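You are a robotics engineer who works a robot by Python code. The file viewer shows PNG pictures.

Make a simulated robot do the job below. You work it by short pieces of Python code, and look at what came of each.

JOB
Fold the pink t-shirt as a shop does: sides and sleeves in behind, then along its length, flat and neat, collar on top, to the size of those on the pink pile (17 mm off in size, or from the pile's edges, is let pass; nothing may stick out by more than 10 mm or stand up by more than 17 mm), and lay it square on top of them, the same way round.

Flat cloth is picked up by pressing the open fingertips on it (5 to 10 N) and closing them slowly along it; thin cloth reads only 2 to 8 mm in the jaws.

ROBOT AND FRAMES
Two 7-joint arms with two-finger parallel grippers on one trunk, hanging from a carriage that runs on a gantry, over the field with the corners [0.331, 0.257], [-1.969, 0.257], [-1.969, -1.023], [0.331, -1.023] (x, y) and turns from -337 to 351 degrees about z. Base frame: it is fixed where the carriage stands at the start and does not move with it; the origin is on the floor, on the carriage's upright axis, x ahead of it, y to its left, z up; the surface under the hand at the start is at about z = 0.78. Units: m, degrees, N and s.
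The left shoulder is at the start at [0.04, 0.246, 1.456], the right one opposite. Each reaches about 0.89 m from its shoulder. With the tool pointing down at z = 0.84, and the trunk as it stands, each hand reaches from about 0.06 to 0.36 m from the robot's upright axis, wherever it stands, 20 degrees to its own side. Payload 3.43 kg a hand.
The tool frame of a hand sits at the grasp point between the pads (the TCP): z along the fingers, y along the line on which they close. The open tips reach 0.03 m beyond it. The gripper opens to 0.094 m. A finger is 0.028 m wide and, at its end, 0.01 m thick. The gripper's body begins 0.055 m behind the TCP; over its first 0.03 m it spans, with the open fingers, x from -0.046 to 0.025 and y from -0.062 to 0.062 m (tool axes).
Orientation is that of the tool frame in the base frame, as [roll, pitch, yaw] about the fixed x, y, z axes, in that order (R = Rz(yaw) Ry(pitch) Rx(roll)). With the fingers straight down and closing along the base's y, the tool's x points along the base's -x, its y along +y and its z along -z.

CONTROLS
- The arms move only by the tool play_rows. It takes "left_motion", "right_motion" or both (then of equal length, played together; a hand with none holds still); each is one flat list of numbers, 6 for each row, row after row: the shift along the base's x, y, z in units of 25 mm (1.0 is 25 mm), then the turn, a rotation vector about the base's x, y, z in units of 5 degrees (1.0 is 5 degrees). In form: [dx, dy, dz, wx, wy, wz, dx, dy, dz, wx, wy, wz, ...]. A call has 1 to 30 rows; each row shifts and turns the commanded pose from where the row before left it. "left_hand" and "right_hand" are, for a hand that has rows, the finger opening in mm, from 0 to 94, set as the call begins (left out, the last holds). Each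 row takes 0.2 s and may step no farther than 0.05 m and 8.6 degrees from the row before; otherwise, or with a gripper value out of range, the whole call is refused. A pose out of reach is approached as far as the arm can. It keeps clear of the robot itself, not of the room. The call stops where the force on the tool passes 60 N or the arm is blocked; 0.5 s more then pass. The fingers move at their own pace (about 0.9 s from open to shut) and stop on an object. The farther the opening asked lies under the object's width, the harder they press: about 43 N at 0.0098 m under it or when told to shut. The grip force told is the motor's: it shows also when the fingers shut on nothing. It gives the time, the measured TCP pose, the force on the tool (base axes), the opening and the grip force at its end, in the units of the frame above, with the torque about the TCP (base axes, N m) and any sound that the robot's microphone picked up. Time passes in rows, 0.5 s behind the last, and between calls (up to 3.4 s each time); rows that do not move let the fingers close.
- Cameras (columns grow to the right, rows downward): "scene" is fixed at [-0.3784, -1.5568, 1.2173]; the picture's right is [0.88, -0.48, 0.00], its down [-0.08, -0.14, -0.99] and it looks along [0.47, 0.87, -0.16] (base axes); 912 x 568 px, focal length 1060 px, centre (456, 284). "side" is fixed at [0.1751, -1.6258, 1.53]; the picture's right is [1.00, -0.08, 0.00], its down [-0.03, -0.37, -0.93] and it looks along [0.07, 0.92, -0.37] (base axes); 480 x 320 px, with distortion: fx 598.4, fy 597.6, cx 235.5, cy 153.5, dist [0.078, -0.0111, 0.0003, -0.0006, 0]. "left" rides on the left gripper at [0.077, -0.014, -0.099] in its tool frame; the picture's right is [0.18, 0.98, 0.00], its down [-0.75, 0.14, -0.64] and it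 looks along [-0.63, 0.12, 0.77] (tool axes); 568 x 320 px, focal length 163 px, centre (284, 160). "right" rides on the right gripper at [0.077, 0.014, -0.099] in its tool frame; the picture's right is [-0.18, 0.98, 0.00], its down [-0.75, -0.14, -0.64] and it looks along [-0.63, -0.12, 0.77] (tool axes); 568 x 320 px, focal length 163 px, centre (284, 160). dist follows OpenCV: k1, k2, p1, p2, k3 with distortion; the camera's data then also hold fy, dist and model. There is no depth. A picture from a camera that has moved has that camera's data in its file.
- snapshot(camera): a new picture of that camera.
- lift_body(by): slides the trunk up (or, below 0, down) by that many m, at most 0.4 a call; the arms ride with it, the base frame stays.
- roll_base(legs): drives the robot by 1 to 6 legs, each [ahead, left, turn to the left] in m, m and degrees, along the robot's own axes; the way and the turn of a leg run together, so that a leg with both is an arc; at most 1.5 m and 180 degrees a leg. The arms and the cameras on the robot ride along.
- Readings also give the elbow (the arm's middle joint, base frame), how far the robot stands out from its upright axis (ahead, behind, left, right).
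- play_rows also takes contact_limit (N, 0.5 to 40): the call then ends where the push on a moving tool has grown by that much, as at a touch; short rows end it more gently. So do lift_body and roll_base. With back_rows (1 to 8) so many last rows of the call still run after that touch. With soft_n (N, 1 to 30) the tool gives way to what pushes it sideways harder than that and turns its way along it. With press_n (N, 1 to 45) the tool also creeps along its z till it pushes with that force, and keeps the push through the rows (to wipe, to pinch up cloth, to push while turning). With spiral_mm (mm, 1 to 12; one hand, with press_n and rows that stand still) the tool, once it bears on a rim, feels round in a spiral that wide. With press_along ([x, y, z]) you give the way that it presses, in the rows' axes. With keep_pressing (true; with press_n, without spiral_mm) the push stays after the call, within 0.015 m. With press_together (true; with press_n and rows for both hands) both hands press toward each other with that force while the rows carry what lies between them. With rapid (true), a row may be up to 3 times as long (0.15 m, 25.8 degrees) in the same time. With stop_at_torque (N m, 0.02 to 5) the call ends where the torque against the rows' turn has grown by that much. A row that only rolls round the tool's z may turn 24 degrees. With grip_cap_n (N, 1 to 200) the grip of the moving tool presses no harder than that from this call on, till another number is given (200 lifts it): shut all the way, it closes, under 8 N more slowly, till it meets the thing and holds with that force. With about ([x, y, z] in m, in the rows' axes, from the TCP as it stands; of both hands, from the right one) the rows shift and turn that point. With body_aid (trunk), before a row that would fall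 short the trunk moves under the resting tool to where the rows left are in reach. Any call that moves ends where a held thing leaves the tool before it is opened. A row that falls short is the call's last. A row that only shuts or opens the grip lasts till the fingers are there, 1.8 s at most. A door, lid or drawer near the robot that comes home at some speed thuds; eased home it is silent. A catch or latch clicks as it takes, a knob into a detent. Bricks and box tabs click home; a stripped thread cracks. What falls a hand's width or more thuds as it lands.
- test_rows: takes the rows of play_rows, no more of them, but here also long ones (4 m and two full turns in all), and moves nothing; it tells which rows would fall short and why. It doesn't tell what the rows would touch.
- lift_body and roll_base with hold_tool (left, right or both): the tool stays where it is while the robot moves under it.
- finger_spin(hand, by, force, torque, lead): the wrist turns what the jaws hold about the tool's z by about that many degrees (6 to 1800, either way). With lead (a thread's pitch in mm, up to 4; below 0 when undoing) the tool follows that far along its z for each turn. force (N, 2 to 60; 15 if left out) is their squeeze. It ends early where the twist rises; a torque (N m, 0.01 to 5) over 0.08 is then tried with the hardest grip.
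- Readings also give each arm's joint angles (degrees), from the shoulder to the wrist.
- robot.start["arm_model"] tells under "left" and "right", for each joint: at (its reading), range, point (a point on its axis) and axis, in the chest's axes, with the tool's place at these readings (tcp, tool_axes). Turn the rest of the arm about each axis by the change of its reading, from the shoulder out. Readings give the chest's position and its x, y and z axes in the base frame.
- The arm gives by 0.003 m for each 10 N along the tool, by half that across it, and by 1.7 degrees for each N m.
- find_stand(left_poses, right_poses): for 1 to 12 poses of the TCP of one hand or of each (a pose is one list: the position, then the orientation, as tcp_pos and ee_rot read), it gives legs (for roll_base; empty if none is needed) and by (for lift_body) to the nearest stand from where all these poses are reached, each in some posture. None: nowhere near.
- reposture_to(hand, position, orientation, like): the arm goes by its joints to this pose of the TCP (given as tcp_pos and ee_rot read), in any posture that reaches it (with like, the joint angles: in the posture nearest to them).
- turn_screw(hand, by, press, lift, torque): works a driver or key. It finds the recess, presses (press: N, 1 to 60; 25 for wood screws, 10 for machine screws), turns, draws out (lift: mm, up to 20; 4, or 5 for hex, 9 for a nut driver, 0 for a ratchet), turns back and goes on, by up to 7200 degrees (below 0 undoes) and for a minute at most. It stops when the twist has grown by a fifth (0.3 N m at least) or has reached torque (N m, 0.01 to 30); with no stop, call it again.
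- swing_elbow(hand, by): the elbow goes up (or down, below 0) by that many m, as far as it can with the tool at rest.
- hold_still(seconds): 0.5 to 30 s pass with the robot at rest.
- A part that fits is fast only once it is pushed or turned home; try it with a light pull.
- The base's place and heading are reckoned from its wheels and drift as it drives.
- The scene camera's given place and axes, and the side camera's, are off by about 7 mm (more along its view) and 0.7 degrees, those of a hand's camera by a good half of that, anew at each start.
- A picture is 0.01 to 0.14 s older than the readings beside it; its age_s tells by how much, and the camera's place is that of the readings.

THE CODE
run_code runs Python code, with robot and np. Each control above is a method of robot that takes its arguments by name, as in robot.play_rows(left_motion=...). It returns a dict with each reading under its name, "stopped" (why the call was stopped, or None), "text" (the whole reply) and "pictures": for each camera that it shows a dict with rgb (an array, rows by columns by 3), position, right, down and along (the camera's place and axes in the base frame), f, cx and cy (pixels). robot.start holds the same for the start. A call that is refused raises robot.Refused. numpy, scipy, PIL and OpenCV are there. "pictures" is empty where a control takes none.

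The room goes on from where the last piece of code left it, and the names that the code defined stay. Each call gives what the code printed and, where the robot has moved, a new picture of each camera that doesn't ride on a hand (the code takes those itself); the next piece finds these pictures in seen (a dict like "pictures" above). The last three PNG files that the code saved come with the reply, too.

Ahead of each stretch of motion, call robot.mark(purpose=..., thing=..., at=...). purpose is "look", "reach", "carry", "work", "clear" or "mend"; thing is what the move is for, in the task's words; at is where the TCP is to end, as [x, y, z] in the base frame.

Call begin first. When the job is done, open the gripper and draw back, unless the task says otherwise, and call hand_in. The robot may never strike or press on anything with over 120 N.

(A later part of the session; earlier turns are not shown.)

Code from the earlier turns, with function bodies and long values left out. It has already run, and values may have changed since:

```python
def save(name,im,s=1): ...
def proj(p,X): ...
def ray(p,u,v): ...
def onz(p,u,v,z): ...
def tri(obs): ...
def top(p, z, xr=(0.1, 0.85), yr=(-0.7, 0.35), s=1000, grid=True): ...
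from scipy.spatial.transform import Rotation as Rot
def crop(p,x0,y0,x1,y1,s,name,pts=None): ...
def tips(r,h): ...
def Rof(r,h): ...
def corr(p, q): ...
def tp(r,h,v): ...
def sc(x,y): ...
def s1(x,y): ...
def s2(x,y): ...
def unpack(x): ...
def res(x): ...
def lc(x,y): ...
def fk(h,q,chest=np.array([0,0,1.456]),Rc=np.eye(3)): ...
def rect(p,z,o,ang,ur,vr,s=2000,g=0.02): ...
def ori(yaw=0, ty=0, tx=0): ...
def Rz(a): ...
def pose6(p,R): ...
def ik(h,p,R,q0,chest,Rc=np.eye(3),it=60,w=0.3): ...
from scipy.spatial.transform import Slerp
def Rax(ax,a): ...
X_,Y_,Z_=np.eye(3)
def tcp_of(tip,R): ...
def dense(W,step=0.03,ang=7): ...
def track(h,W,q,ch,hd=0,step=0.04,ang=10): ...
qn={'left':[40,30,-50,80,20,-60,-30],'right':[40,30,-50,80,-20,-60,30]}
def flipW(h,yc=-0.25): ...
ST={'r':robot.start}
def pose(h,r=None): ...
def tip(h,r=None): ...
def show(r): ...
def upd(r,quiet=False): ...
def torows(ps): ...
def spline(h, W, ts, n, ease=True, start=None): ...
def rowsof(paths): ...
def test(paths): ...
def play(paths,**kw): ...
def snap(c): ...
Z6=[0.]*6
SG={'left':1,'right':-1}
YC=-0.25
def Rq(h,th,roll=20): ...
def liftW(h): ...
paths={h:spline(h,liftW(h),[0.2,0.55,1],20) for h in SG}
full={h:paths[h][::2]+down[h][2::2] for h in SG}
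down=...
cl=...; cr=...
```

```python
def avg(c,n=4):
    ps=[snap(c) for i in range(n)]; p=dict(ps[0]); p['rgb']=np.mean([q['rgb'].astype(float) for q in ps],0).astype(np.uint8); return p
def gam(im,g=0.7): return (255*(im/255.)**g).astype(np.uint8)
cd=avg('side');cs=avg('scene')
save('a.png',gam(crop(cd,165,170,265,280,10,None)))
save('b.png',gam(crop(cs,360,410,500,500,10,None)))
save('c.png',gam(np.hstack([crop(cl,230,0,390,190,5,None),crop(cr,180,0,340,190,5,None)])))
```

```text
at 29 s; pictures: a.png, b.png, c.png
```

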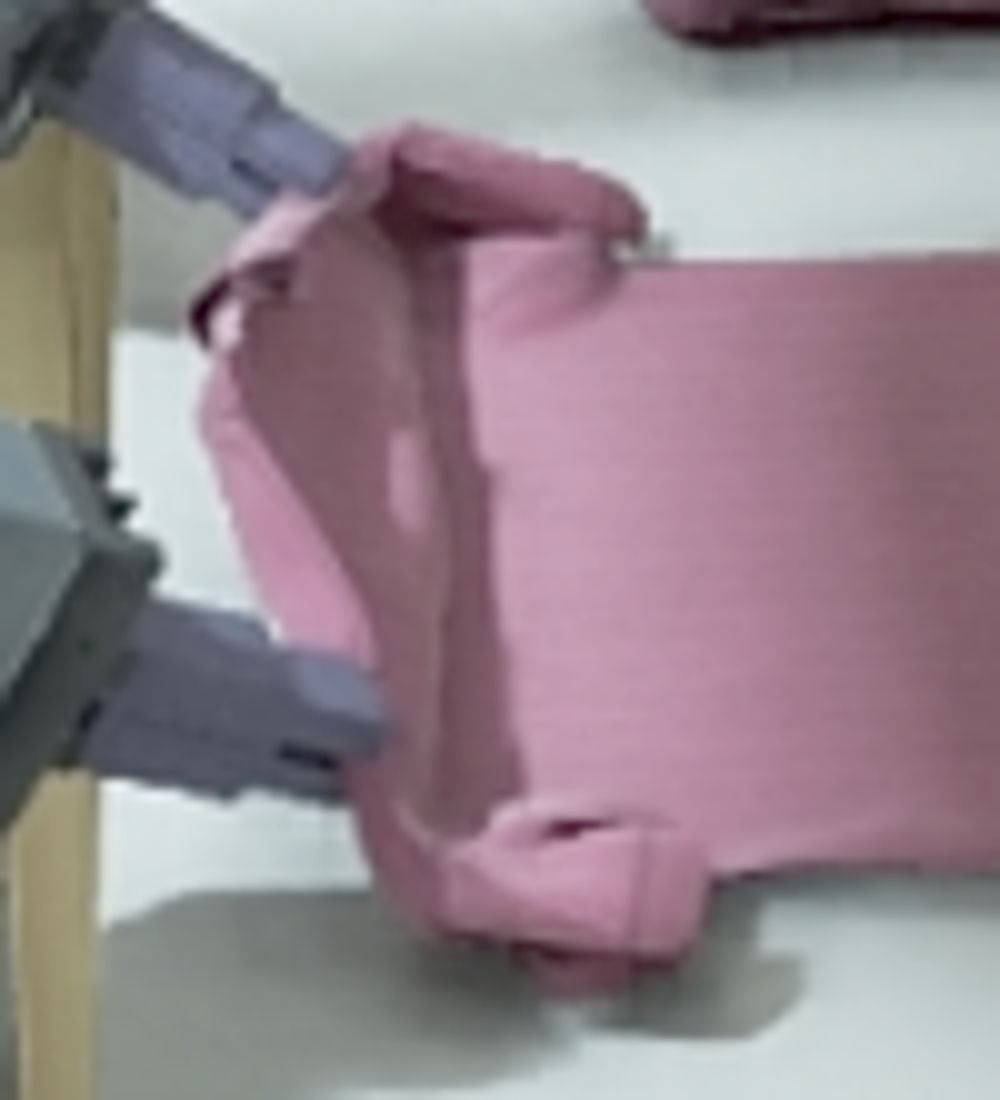

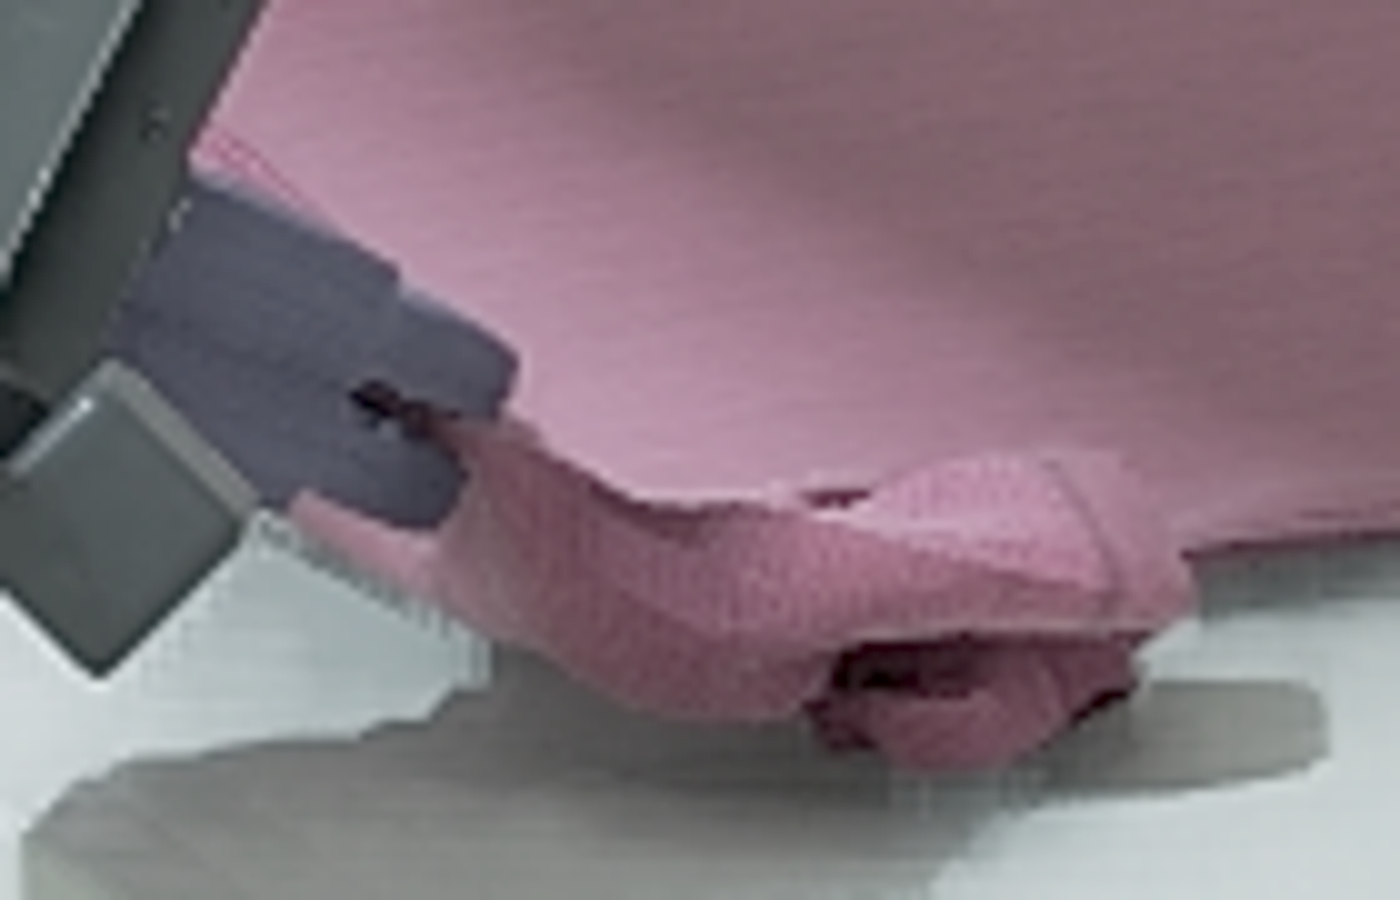

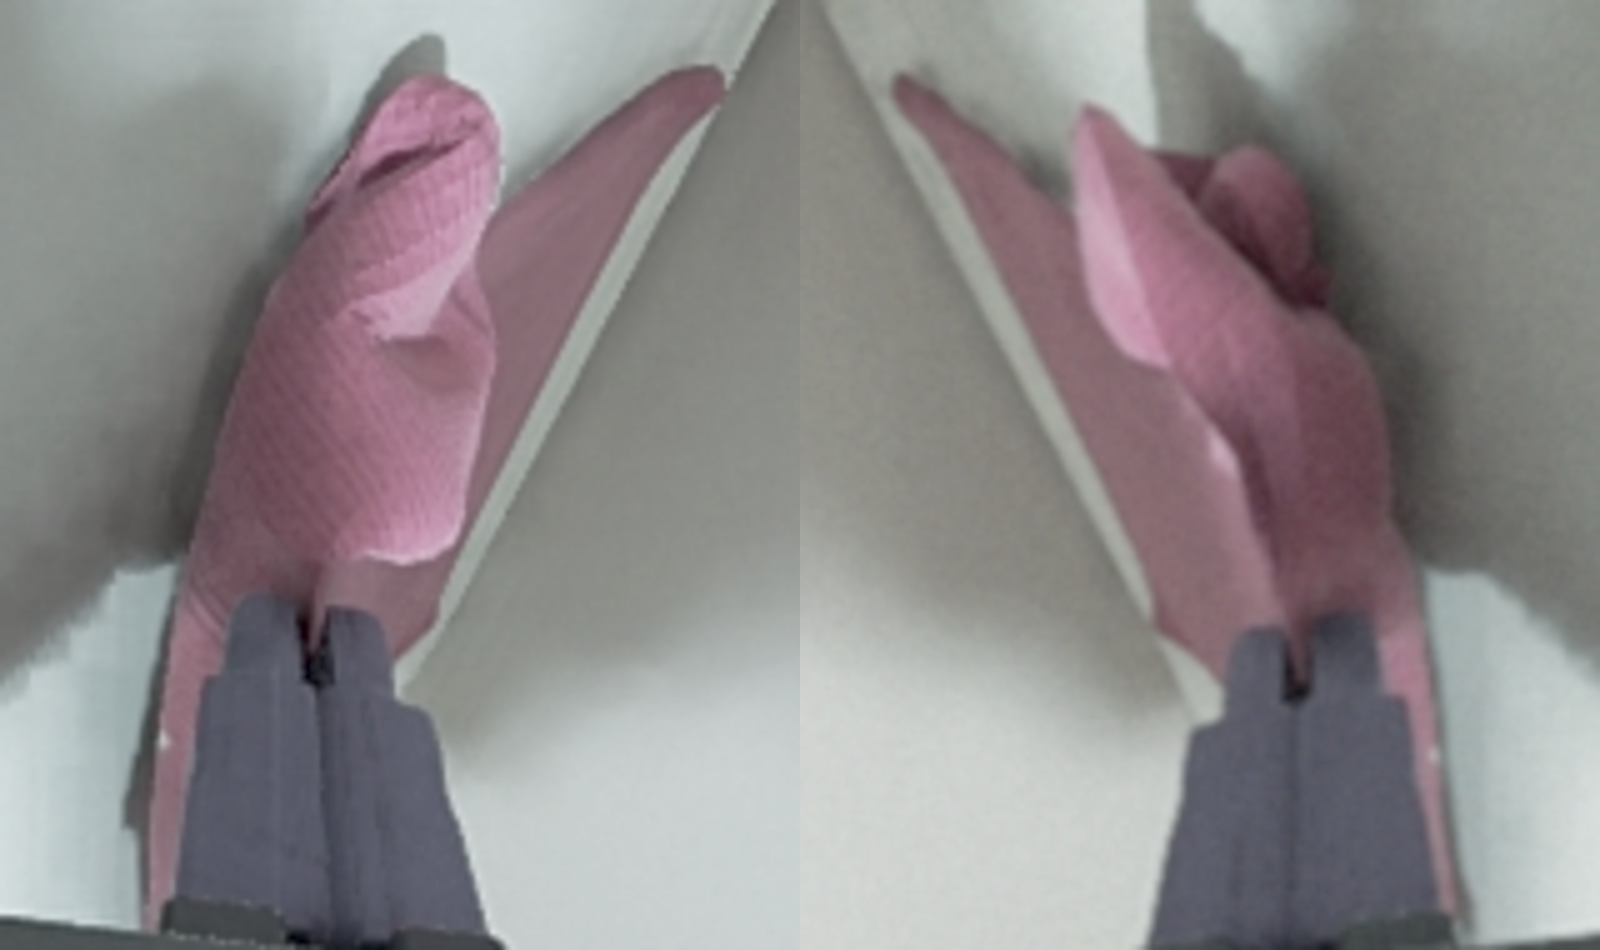

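```python
paths={h:spline(h,[(np.array([0.158,YC+SG[h]*.148,0.802]),Rq(h,-74,22))],[1],5) for h in SG}
if test(paths):
    play(paths)
    cl,cr=snap('left'),snap('right');cd=avg('side');cs=avg('scene')
    save('a.png',gam(crop(cd,165,170,265,280,10,None)))
    save('b.png',gam(crop(cs,340,410,500,500,9,None)))
    save('c.png',gam(np.hstack([crop(cl,230,0,390,190,5,None),crop(cr,180,0,340,190,5,None)])))
```

```text
every row is in reach
t 31.3 stopped None base [-0.002, -0.2391, -0.0] [0.0, -0.2387, 1.3909]
left tip [ 0.1581 -0.1012  0.8016] rot [105.2, 6.1, 68.8] F [-1.8, -1.9, -1.5] w 0.0039 22.1 q [-53.7, 0.5, 1.1, 88.9, -28.3, 35.5, -106.1] elb [-0.215, 0.011, 1.165]
right tip [ 0.158  -0.3978  0.8024] rot [-104.9, 5.8, -69.2] F [2.5, 0.7, 2.9] w 0.0039 21.7 q [-15.0, 36.6, -92.6, 79.3, 77.0, 14.5, -44.5] elb [-0.036, -0.662, 1.111]
["left joints allow a turn about the tool's z of: [120.0, -80.0]", "right joints allow a turn about the tool's z of: [290.0, -130.0]"]
at 31 s; pictures: scene, side, a.png, b.png, c.png
```

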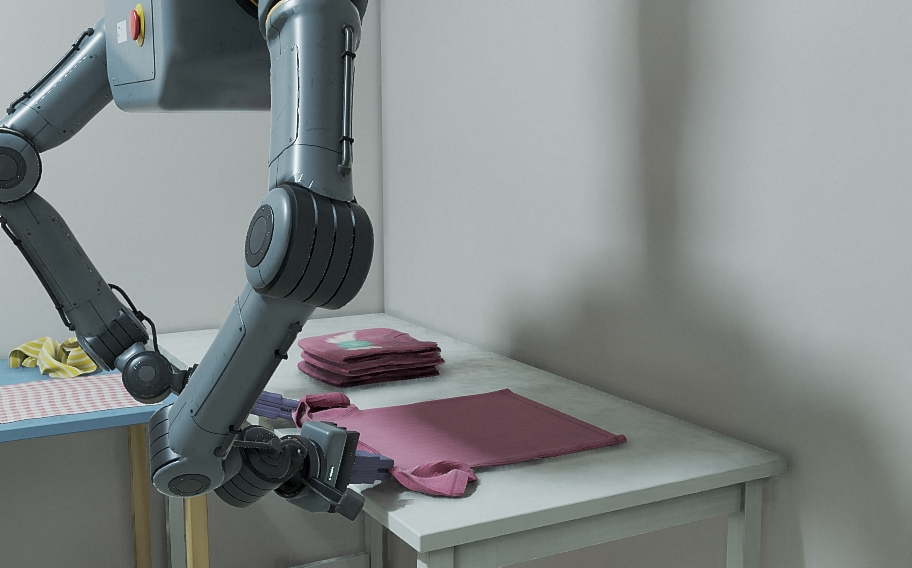

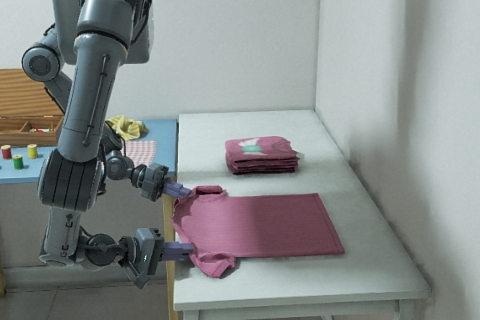

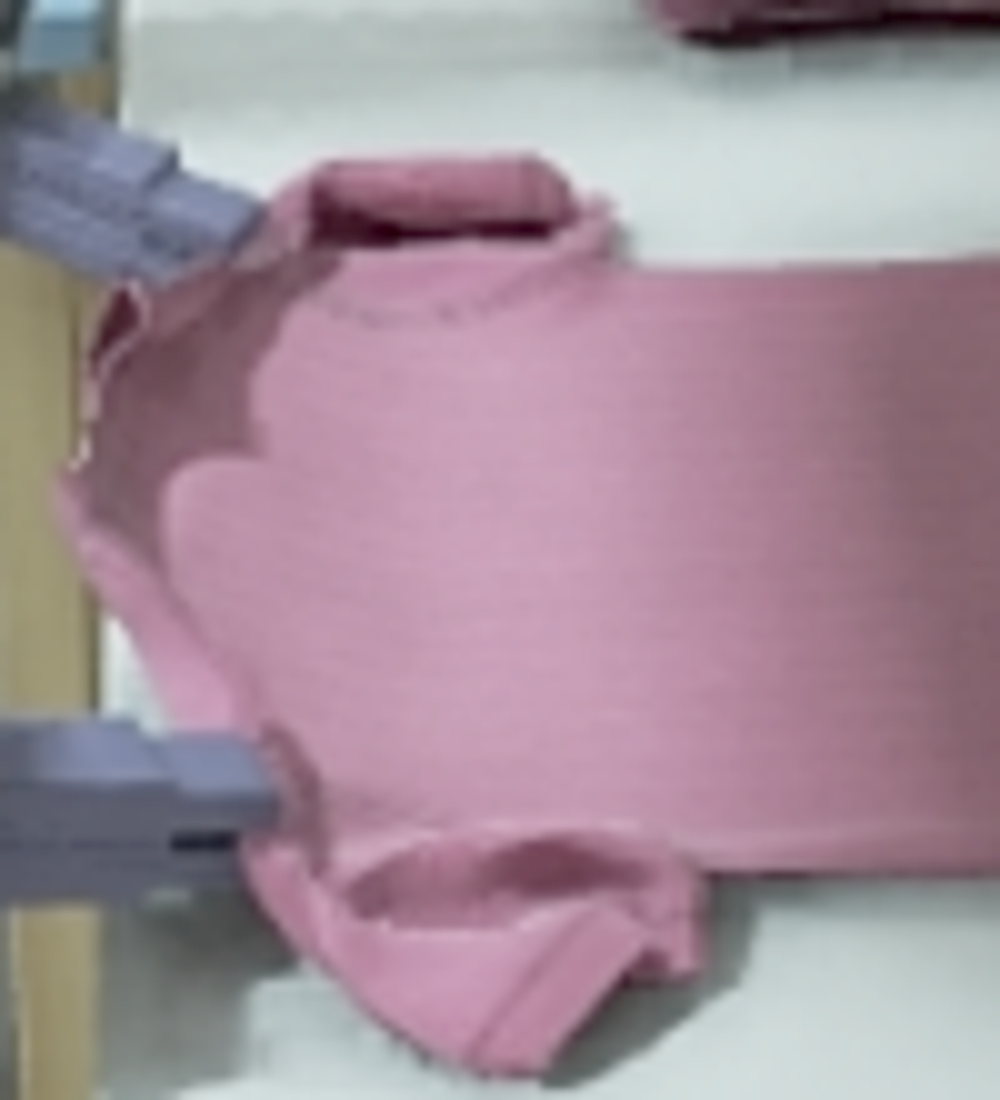

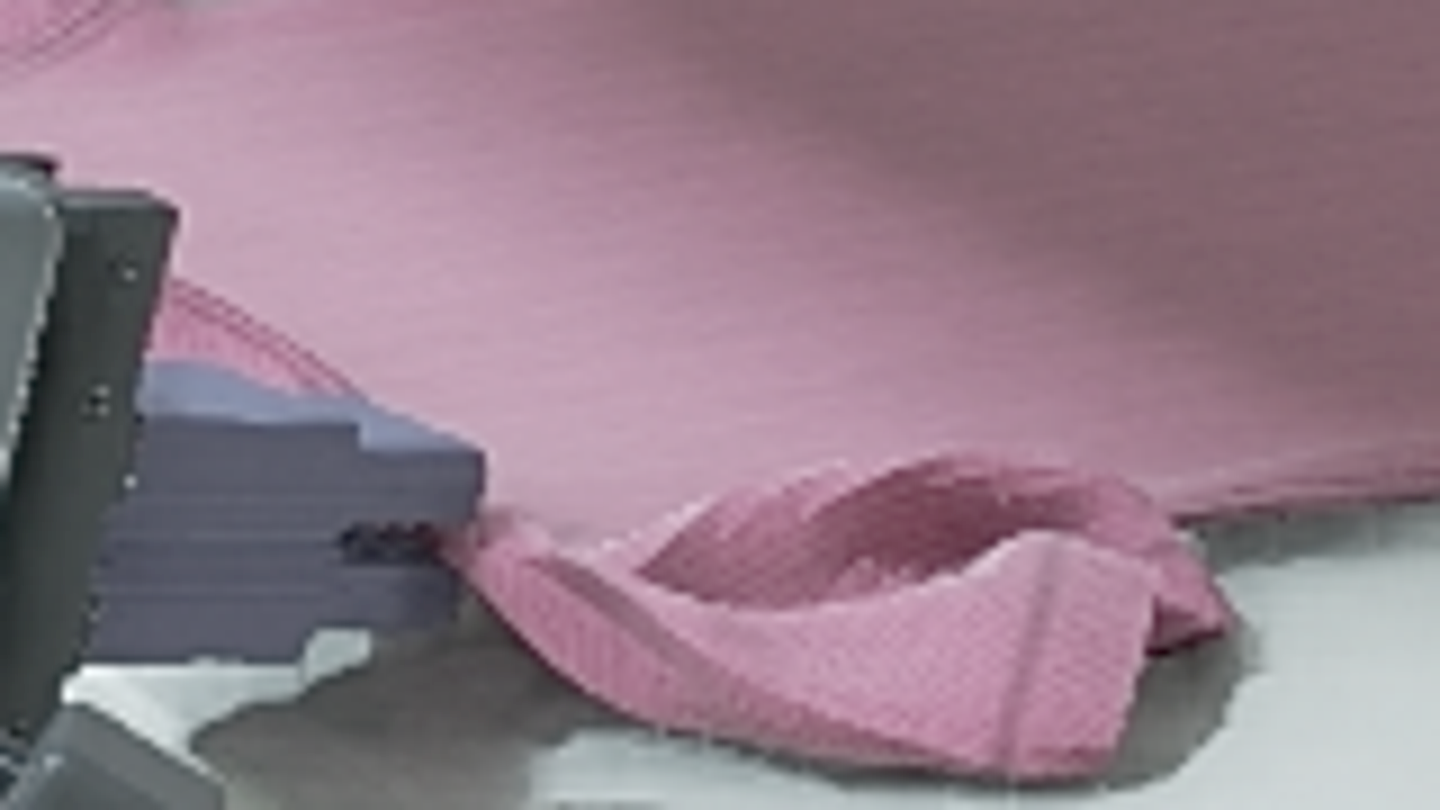

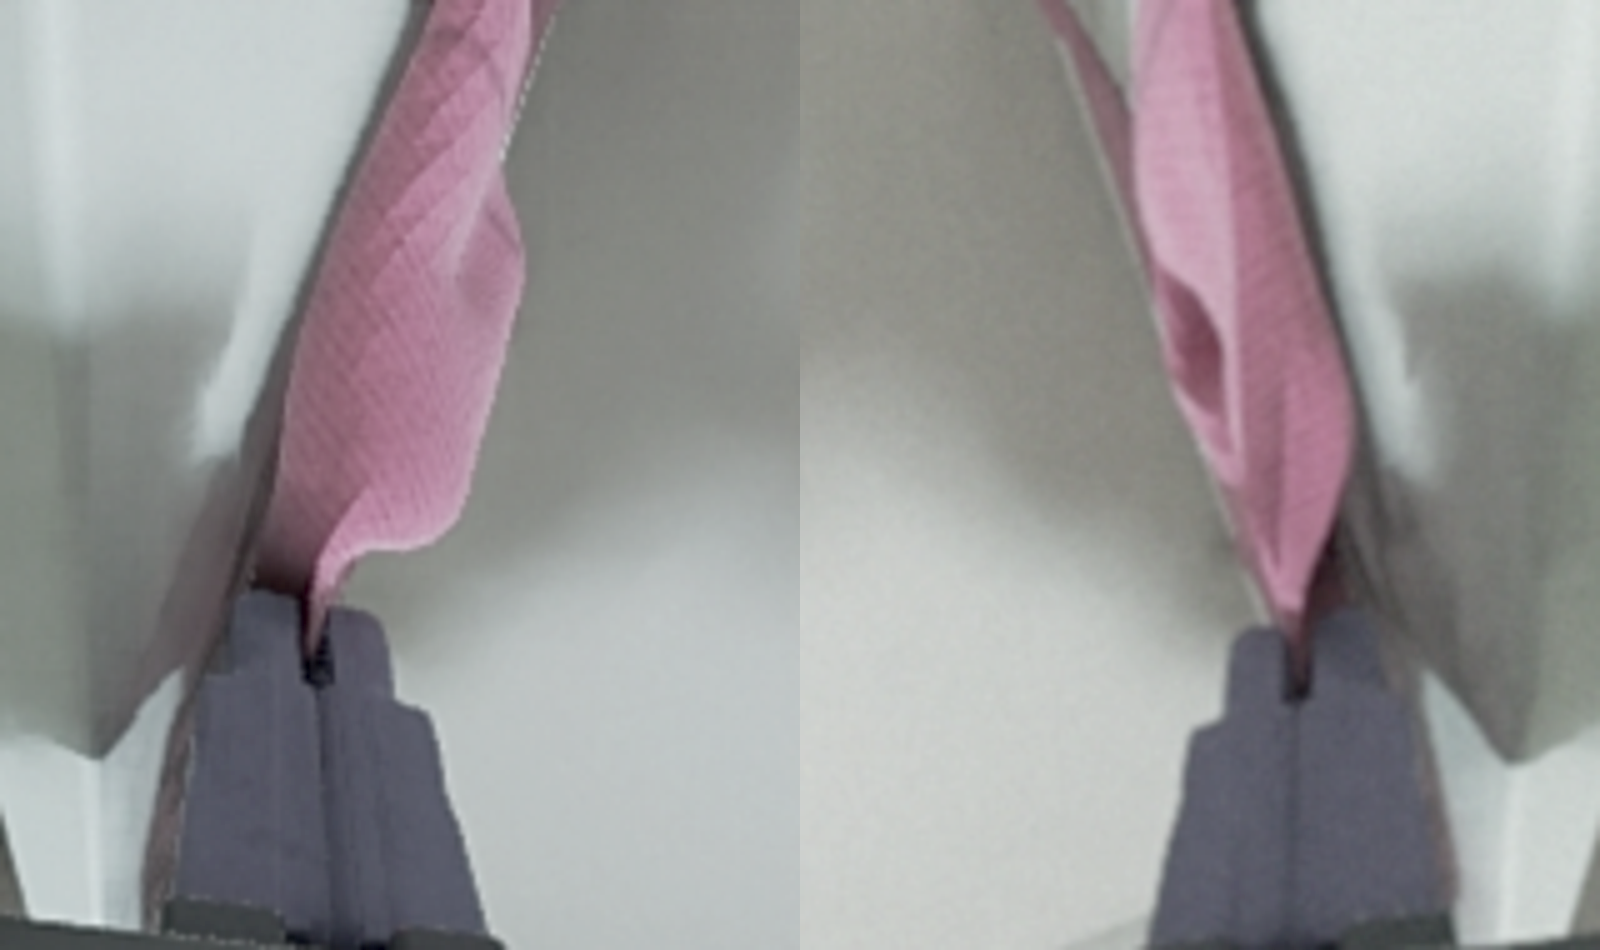

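```python
paths={}
for h in SG:
    p,R=pose(h); t=tip(h); d=-R[:,2]*np.array([1,1,0]); d/=np.linalg.norm(d)
    paths[h]=[(p,R)]*3+spline(h,[(t+d*0.035+[0,0,0.002],R),(t+d*0.07+[0,0,0.025],R)],[.55,1],6)
if test(paths):
    robot.mark(purpose='clear',thing='pink t-shirt',at=[float(v) for v in paths['left'][-1][0]])
    play(paths,left_hand=21,right_hand=21,grip_cap_n=200)
    cl,cr=snap('left'),snap('right');cd=avg('side');cs=avg('scene')
    save('a.png',gam(crop(cd,155,170,265,290,9,None)))
    save('b.png',gam(crop(cs,240,370,520,520,5.5,None)))
    save('c.png',gam(np.hstack([cl['rgb'],cr['rgb']])),1.6)
```

```text
every row is in reach
t 34.0 stopped None base [-0.002, -0.2392, -0.0] [0.0002, -0.2388, 1.391]
left tip [ 0.0933 -0.0739  0.8268] rot [105.1, 5.6, 68.7] F [-0.4, 0.2, -1.4] w 0.0209 0.1 q [-62.6, 3.2, 2.9, 91.7, -29.9, 42.2, -106.8] elb [-0.246, 0.028, 1.208]
right tip [ 0.0931 -0.4253  0.8272] rot [-104.9, 5.7, -69.2] F [2.0, -0.1, 3.2] w 0.0209 0.1 q [-33.5, 39.5, -74.7, 84.2, 70.8, 28.8, -49.3] elb [-0.107, -0.677, 1.153]
["left joints allow a turn about the tool's z of: [120.0, -120.0]", "right joints allow a turn about the tool's z of: [290.0, -120.0]"]
at 34 s; pictures: scene, side, a.png, b.png, c.png
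```

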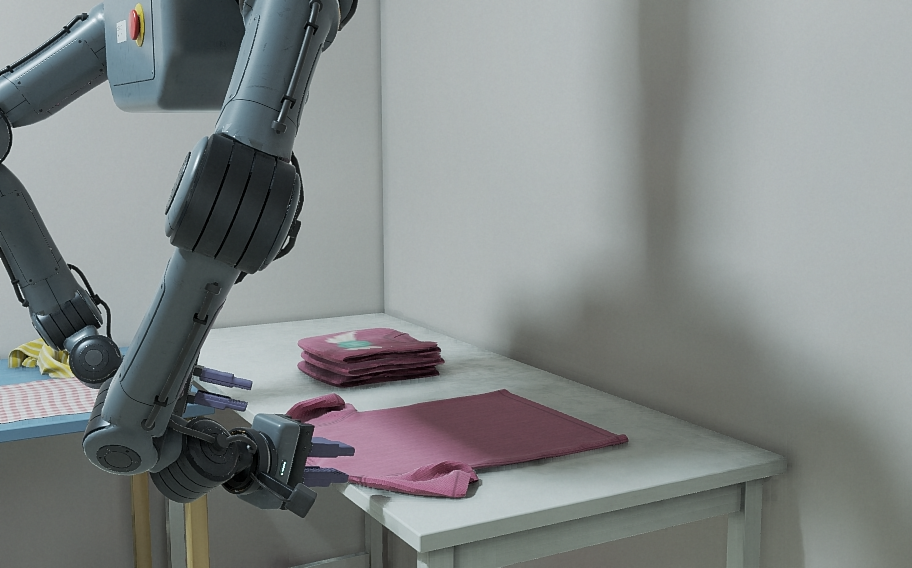

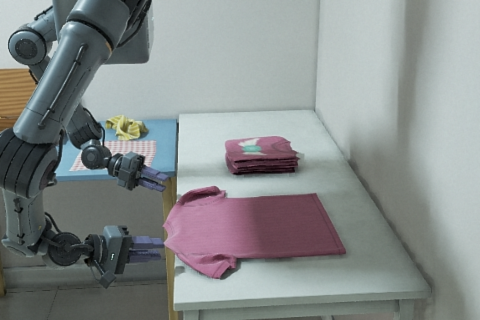

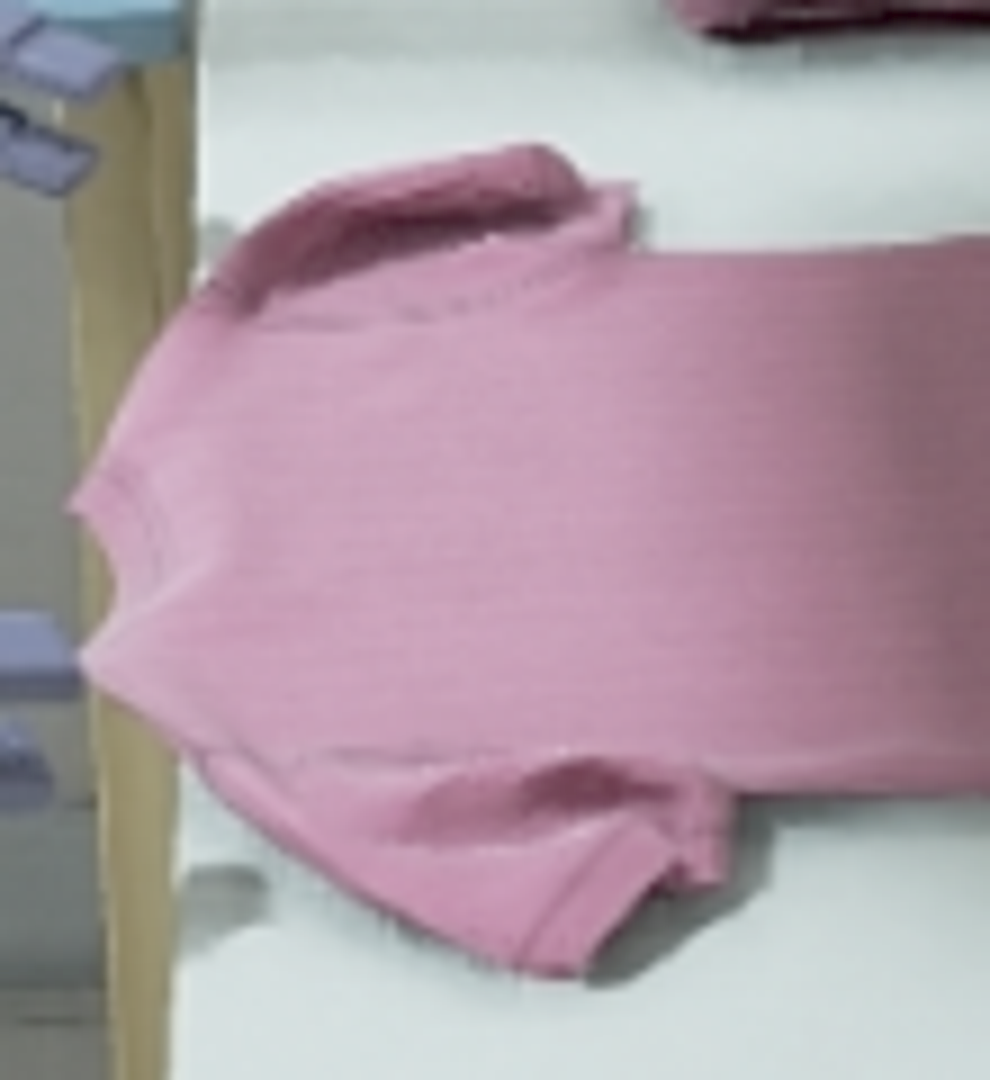

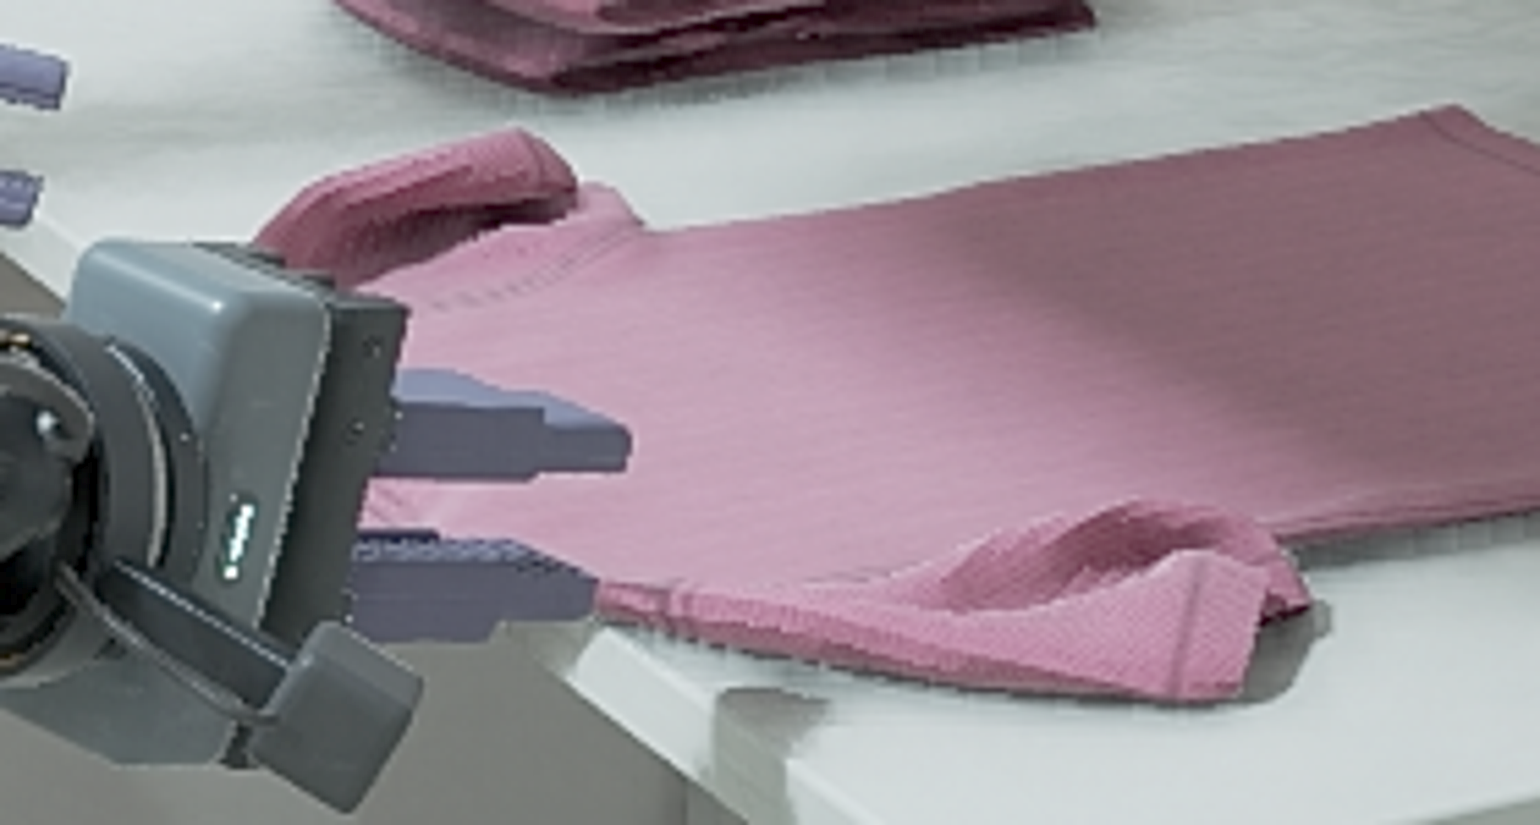

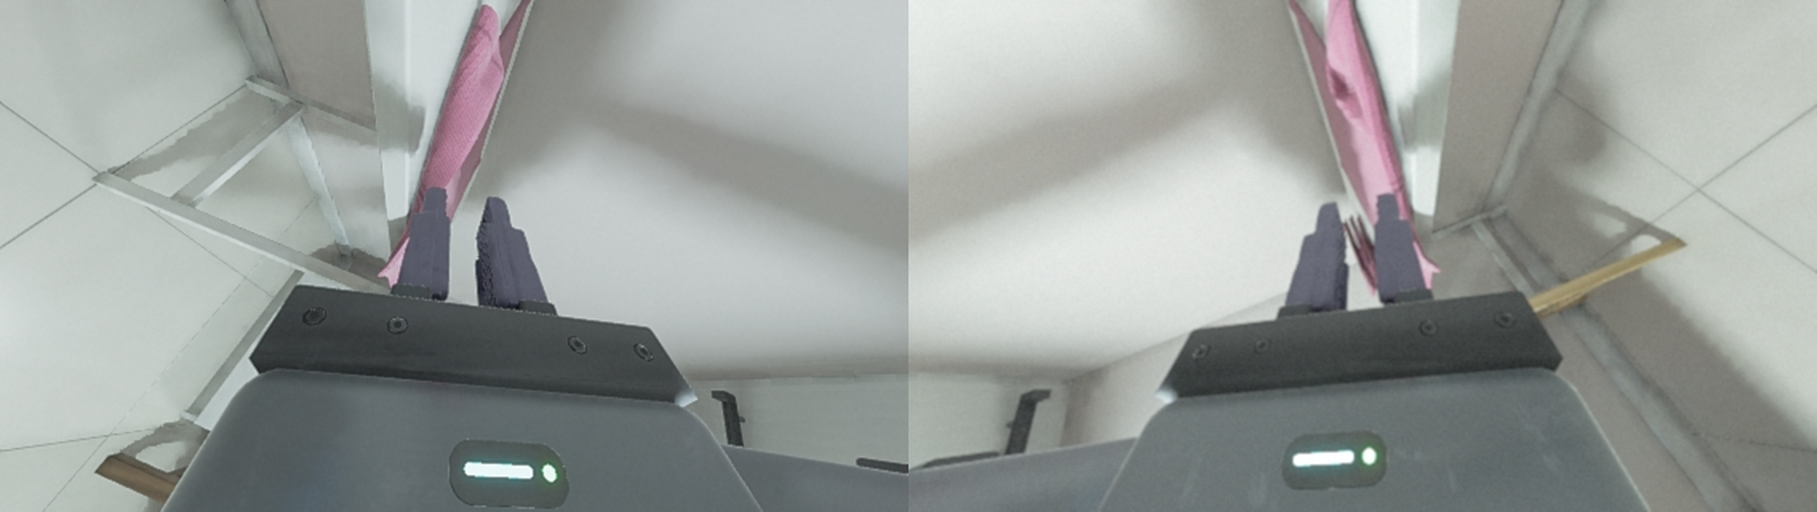

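```python
save('a.png',gam(np.hstack([top(c,0.783,xr=(0.05,0.6),yr=(-0.55,0.05),s=1500) for c in(cs,cd)])))
def b2(x,y): return (240+x/5.5,370+y/5.5)
def a2(x,y): return (155+x/9,170+y/9)
for nm,o in dict(Ltip=((520,130),(545,145)),Ltip2=((575,180),(583,190)),Llow=((605,185),(637,185)),Larm=((645,232),(628,252)),Rtip=((1235,698),(583,975)),Rup=((1265,562),(680,850)),Rlow=((1308,605),(720,880)),Rridge=((1140,502),(610,760))).items():
    print(nm,tri([(cs,*b2(*o[0])),(cd,*a2(*o[1]))]))
def sideW(s,which,th=50):
    v0,v1,x,zz=(0.15,0.03,0.51,0.06) if which=='hem' else (0.22,-0.04,0.23,0.11)
    W=[]
    for f in(0,.5,1):
        R=ori(0,0,s*th*f); W.append((tcp_of([x,YC+s*(v0+(v1-v0)*f),0.783+zz*(f==.5)+0.017*(f==1)],R),R))
    return W
for s in(1,-1):
  for ch,hd in(([0.1,0.0,1.39],-45),([0.1,-0.1,1.39],-45),([0.1,-0.2,1.39],-45),([0.15,0.0,1.39],-55),([0.15,-0.1,1.39],-55)):
    for h,w in(('left','hem'),('right','sl')):
        W=sideW(s,w); r=track(h,[W[0]]+W,qn[h],ch,hd)
        print(s,ch,hd,h,'err',round(max(a[1] for a in r[1:]),3),'marg',round(min(a[2] for a in r[1:])),r[1][0].round(),r[-1][0].round(),'elbx',round(max(a[3][3][0] for a in r),2))
```

```text
Ltip (array([ 0.2323, -0.0594,  0.8074]), [array([0.3, 0.5]), array([-0.1, -0.3])])
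Ltip2 (array([ 0.2441, -0.0688,  0.7944]), [array([-0. , -0.1]), array([0., 0.])])
Llow (array([ 0.2625, -0.0473,  0.7853]), [array([0., 0.]), array([-0., -0.])])
Larm (array([ 0.2568, -0.0886,  0.782 ]), [array([0.1, 0.2]), array([-0.1, -0.1])])
Rtip (array([ 0.2207, -0.4853,  0.779 ]), [array([-0.1, -0.1]), array([0. , 0.1])])
Rup (array([ 0.2466, -0.4547,  0.7953]), [array([0.5, 0.8]), array([-0.2, -0.5])])
Rlow (array([ 0.2572, -0.4544,  0.7844]), [array([-0., -0.]), array([0., 0.])])
Rridge (array([ 0.2311, -0.4244,  0.8034]), [array([0.3, 0.5]), array([-0.1, -0.3])])
1 [0.1, 0.0, 1.39] -45 left err 0.029 marg 0 [ -9.  -0. -11.  97.  37. -87.  19.] [  46.  -17.  -33.    7.    0. -103.   73.] elbx 0.41
1 [0.1, 0.0, 1.39] -45 right err 0.026 marg 0 [ -2.  10. -72.  97. -28. -87.  55.] [   3.  -17.   15.   76.   22. -115.  -76.] elbx 0.05
1 [0.1, -0.1, 1.39] -45 left err 0.033 marg 0 [-20.  -5.   3. 106.  39. -85.   2.] [  24.    2.  -41.   51.   11. -115.   63.] elbx 0.41
1 [0.1, -0.1, 1.39] -45 right err 0.007 marg 0 [  1.  -0. -86.  87. -23. -87.  64.] [  -9.  -20.    2.   85.   33. -115.  -79.] elbx 0.02
1 [0.1, -0.2, 1.39] -45 left err 0.05 marg 0 [-23. -16.  24. 111.  37. -82. -20.] [  10.   15.  -38.   74.   10. -115.   63.] elbx 0.41
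1 [0.1, -0.2, 1.39] -45 right err 0.016 marg 0 [ -0. -14. -97.  71. -16. -84.  68.] [ -21.  -23.   -8.   90.   38. -109.  -79.] elbx 0.03
1 [0.15, 0.0, 1.39] -55 left err 0.035 marg 0 [-21.  -1.  -9. 106.  42. -84.  21.] [  30.   -6.  -34.   36.   13. -115.   68.] elbx 0.45
1 [0.15, 0.0, 1.39] -55 right err 0.035 marg 0 [ -1.  14. -78. 101. -32. -86.  55.] [   3.  -16.    9.   75.   18. -115.  -76.] elbx 0.07
1 [0.15, -0.1, 1.39] -55 left err 0.062 marg 0 [-31. -15.  10. 115.  39. -79.   1.] [  12.    7.  -33.   68.   10. -115.   70.] elbx 0.45
1 [0.15, -0.1, 1.39] -55 right err 0.019 marg 0 [  2.   4. -94.  92. -28. -87.  67.] [ -11.  -18.   -3.   86.   28. -115.  -78.] elbx 0.04
-1 [0.1, 0.0, 1.39] -45 left err 0.0 marg 6 [ 44. -17. -17.  19.   1. -66.  68.] [ -4.  11. -11.  83. -35. -24.  92.] elbx 0.4
-1 [0.1, 0.0, 1.39] -45 right err 0.217 marg 0 [ 20.  28. -32.  77. -77. -56.  55.] [  32.  -22. -116.   51.  -84.  -71.  172.] elbx 0.25
-1 [0.1, -0.1, 1.39] -45 left err 0.0 marg 3 [ 18. -11. -18.  62.  29. -81.  37.] [-16.  10.   4.  92. -46. -22.  87.] elbx 0.34
-1 [0.1, -0.1, 1.39] -45 right err 0.025 marg 0 [ -6.   4.  -6.  94. -56. -86.  17.] [  18.   -4. -106.   76.  -17. -115.   73.] elbx 0.06
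-1 [0.1, -0.2, 1.39] -45 left err 0.314 marg 0 [  4.  -3. -18.  82.  35. -86.  29.] [ 48. -23. 133.  98. -50. -99. -22.] elbx 0.38
-1 [0.1, -0.2, 1.39] -45 right err 0.034 marg 0 [-12.   9. -23. 102. -44. -86.  23.] [  10.  -18. -111.   59.  -15. -115.   76.] elbx 0.08
-1 [0.15, 0.0, 1.39] -55 left err 0.0 marg 9 [ 25. -14. -15.  50.  28. -77.  47.] [-17.  11.  -7.  94. -27. -24.  92.] elbx 0.4
-1 [0.15, 0.0, 1.39] -55 right err 0.272 marg 0 [ 24.  25. -39.  75. -76. -55.  50.] [   7.  -10.  -74.   54.  -84. -115.  156.] elbx 0.25
-1 [0.15, -0.1, 1.39] -55 left err 0.0 marg 3 [  8.  -6. -19.  76.  36. -85.  39.] [-31.  13.   3. 102. -33. -18.  90.] elbx 0.38
-1 [0.15, -0.1, 1.39] -55 right err 0.028 marg 0 [ -3.   5. -10.  92. -64. -85.  20.] [  18.   -1. -114.   82.  -22. -115.   76.] elbx 0.05
at 34 s; pictures: a.png
```

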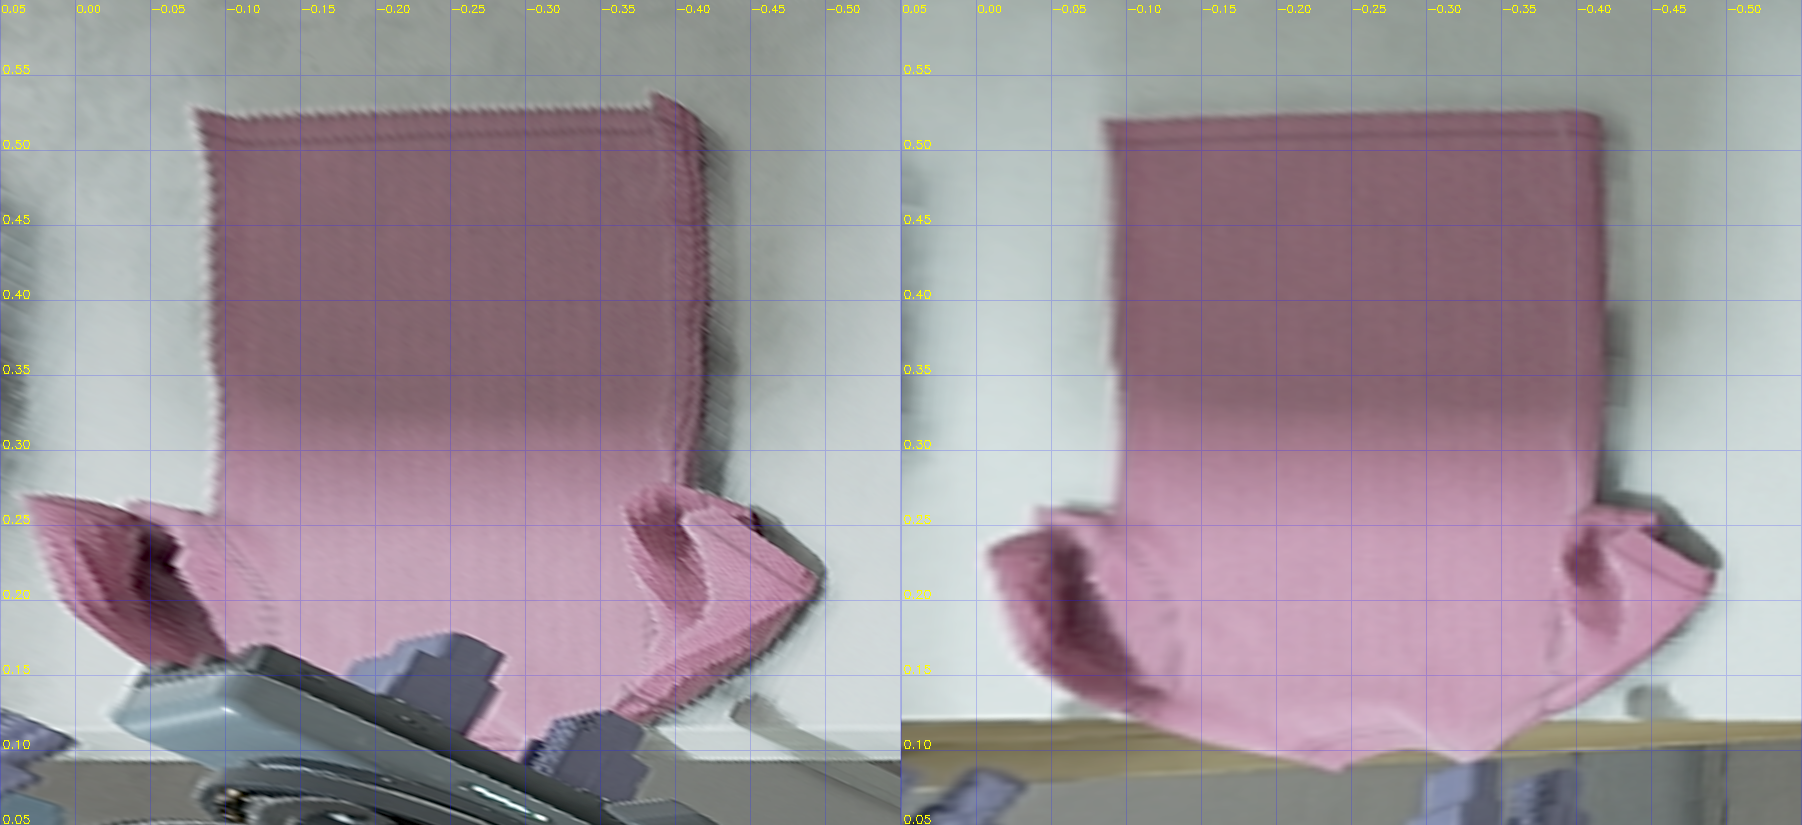

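```python
def cur_stand(r=None):
    r=r or ST['r']; c=r['chest position']; A=np.array(r['chest axes']); return np.array(c),np.degrees(np.arctan2(A[0][1],A[0][0]))
def to_cur(W,ch,hd):
    c0,h0=cur_stand(); Rr=Rz(h0-hd)
    return [(c0+Rr@(np.array(p)-np.array(ch)),Rr@R) for p,R in W]
def test_stand(Ws,ch,hd,pre=None):
    kw={}
    for h,W in Ws.items():
        kw[h+'_motion']=torows([pose(h)]+(pre[h] if pre else [])+to_cur(W,ch,hd))
    return robot.test_rows(**kw)['text']
YC=-0.255
def sideW(s,which,th=50,yaw=0):
    v0,v1,x0,x1,zz=(0.15,0.03,0.505,0.505,0.06) if which=='hem' else (0.21,-0.05,0.22,0.195,0.13)
    R=ori(yaw); W=[(tcp_of([x0,YC+s*v0,0.88],R),R)]
    for f in(0,.25,.5,.75,1):
        R=ori(yaw,0,s*th*f); W.append((tcp_of([x0+(x1-x0)*f,YC+s*(v0+(v1-v0)*f),0.783+zz*np.sin(np.pi*f)+0.017*f],R),R))
    W.append((W[-1][0]-R[:,2]*0.05,R))
    return W
pre={h:[(pose(h)[0]+[0.04,0,0.08],Rq(h,-45,15))] for h in SG}
for ch,hd in(([0.1,-0.42,1.39],40),([0.08,-0.36,1.39],30),([0.05,-0.3,1.39],20),([0.12,-0.46,1.39],50),([0.08,-0.36,1.39],40)):
    print(ch,hd,test_stand({'left':sideW(1,'sl'),'right':sideW(1,'hem')},ch,hd,pre))
for ch,hd in(([0.05,-0.12,1.39],0),([0.1,-0.15,1.39],-10),([0.1,-0.2,1.39],-20)):
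    print(ch,hd,test_stand({'right':sideW(1,'sl'),'left':sideW(1,'hem')},ch,hd,pre))
for ch,hd in(([0.1,-0.09,1.39],-40),([0.08,-0.15,1.39],-30),([0.05,-0.21,1.39],-20)):
    print(ch,hd,test_stand({'right':sideW(-1,'sl'),'left':sideW(-1,'hem')},ch,hd,pre))
```

```text
[0.1, -0.42, 1.39] 40 left hand would fall short: row 5, 6, 7, 8 (row 5: the arm would meet the other arm; short by 0.018 m and 3.0 degrees; no clear posture reaches the last pose from here; it does with the tool turned by [-23.0, 19.0, 0.0] degrees about the base axes; with body_aid the robot looks for a place from which the rows are in reach)
right hand would fall short: row 2, 3, 4, 5 (row 2: the arm would meet the robot's body; short by 0.204 m and 65.0 degrees; another posture of the arm reaches the last pose; with body_aid the robot looks for a place from which the rows are in reach)
[0.08, -0.36, 1.39] 30 left hand would fall short: row 5, 6, 7, 8 (row 5: the arm would meet the other arm; short by 0.055 m and 8.0 degrees; no clear posture reaches the last pose from here; it does with the tool turned by [-26.0, 15.0, 0.0] degrees about the base axes; with body_aid the robot looks for a place from which the rows are in reach)
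right hand would fall short: row 2, 3, 4, 5 (row 2: the arm would meet the robot's body; short by 0.202 m and 60.0 degrees; another posture of the arm reaches the last pose; with body_aid the robot looks for a place from which the rows are in reach)
[0.05, -0.3, 1.39] 20 left hand would fall short: row 2, 3, 4, 5, 6, 7, 8 (row 2: the arm would meet the robot's body; short by 0.037 m and 23.0 degrees; no clear posture reaches the last pose from here; it does with the tool turned by [-28.0, 10.0, 0.0] degrees about the base axes; with body_aid the robot looks for a place from which the rows are in reach)
right hand would fall short: row 2, 3, 4, 5, 6 (row 2: the arm would meet the robot's body; short by 0.206 m and 56.0 degrees; another posture of the arm reaches the last pose; with body_aid the robot looks for a place from which the rows are in reach)
[0.12, -0.46, 1.39] 50 left hand would fall short: row 6, 7, 8 (row 6: joint 6 at its end (1 is at the shoulder); short by 0.019 m and 3.0 degrees; the last pose is in reach with the trunk moved by 0.1 m; with body_aid the robot looks for a place from which the rows are in reach)
right hand would fall short: row 2, 3, 4, 5 (row 2: the arm would meet the robot's body; short by 0.193 m and 66.0 degrees; another posture of the arm reaches the last pose; with body_aid the robot looks for a place from which the rows are in reach)
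[0.08, -0.36, 1.39] 40 left hand would fall short: row 4, 5, 6, 7, 8 (row 4: the arm would meet the robot's body; short by 0.015 m and 2.0 degrees; no clear posture reaches the last pose from here; it does with the tool turned by [-23.0, 19.0, 0.0] degrees about the base axes; with body_aid the robot looks for a place from which the rows are in reach)
right hand would fall short: row 2, 3, 4, 5 (row 2: the arm would meet the robot's body; short by 0.172 m and 60.0 degrees; another posture of the arm reaches the last pose; with body_aid the robot looks for a place from which the rows are in reach)
[0.05, -0.12, 1.39] 0 left hand would fall short: row 2, 3, 6, 7, 8 (row 2: the arm would meet the robot's body; short by 0.166 m and 45.0 degrees; no clear posture reaches the last pose from here; with body_aid the robot looks for a place from which the rows are in reach)
right hand would fall short: row 2, 3, 4, 5, 6, 7, 8 (row 2: the arm would meet the robot's body; short by 0.101 m and 38.0 degrees; another posture of the arm reaches the last pose; with body_aid the robot looks for a place from which the rows are in reach)
[0.1, -0.15, 1.39] -10 left hand would fall short: row 2, 3, 4, 5, 6, 7, 8 (row 2: the arm would meet the robot's body; short by 0.111 m and 43.0 degrees; no clear posture reaches the last pose from here; with body_aid the robot looks for a place from which the rows are in reach)
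right hand would fall short: row 2, 3, 5, 6, 7, 8 (row 2: the arm would meet the robot's body; short by 0.126 m and 37.0 degrees; another posture of the arm reaches the last pose; with body_aid the robot looks for a place from which the rows are in reach)
[0.1, -0.2, 1.39] -20 left hand would fall short: row 2, 6, 7, 8 (row 2: the arm would meet the robot's body; short by 0.024 m and 12.0 degrees; no clear posture reaches the last pose from here; it does with the tool turned by [-14.0, -5.0, 0.0] degrees about the base axes; with body_aid the robot looks for a place from which the rows are in reach)
right hand would fall short: row 2, 3, 4, 5, 6, 7, 8 (row 2: the arm would meet the robot's body; short by 0.154 m and 35.0 degrees; another posture of the arm reaches the last pose; with body_aid the robot looks for a place from which the rows are in reach)
[0.1, -0.09, 1.39] -40 left hand would fall short: row 2, 3, 4, 5, 6 (row 2: the arm would meet the robot's body; short by 0.205 m and 66.0 degrees; another posture of the arm reaches the last pose; with body_aid the robot looks for a place from which the rows are in reach)
right hand would fall short: row 5, 6, 7, 8 (row 5: the arm would meet the other arm; short by 0.019 m and 3.0 degrees; no clear posture reaches the last pose from here; it does with the tool turned by [23.0, 19.0, 0.0] degrees about the base axes; with body_aid the robot looks for a place from which the rows are in reach)
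[0.08, -0.15, 1.39] -30 left hand would fall short: row 2, 3, 4, 5 (row 2: the arm would meet the robot's body; short by 0.205 m and 62.0 degrees; another posture of the arm reaches the last pose; with body_aid the robot looks for a place from which the rows are in reach)
right hand would fall short: row 5, 6, 7, 8 (row 5: the arm would meet the other arm; short by 0.055 m and 8.0 degrees; no clear posture reaches the last pose from here; it does with the tool turned by [26.0, 15.0, 0.0] degrees about the base axes; with body_aid the robot looks for a place from which the rows are in reach)
[0.05, -0.21, 1.39] -20 left hand would fall short: row 2, 3, 4, 5 (row 2: the arm would meet the robot's body; short by 0.21 m and 59.0 degrees; another posture of the arm reaches the last pose; with body_aid the robot looks for a place from which the rows are in reach)
right hand would fall short: row 2, 4, 5, 6, 7, 8 (row 2: the arm would meet the robot's body; short by 0.005 m and 3.0 degrees; no clear posture reaches the last pose from here; it does with the tool turned by [28.0, 10.0, 0.0] degrees about the base axes; with body_aid the robot looks for a place from which the rows are in reach)
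at 34 s; pictures: scene, side
```

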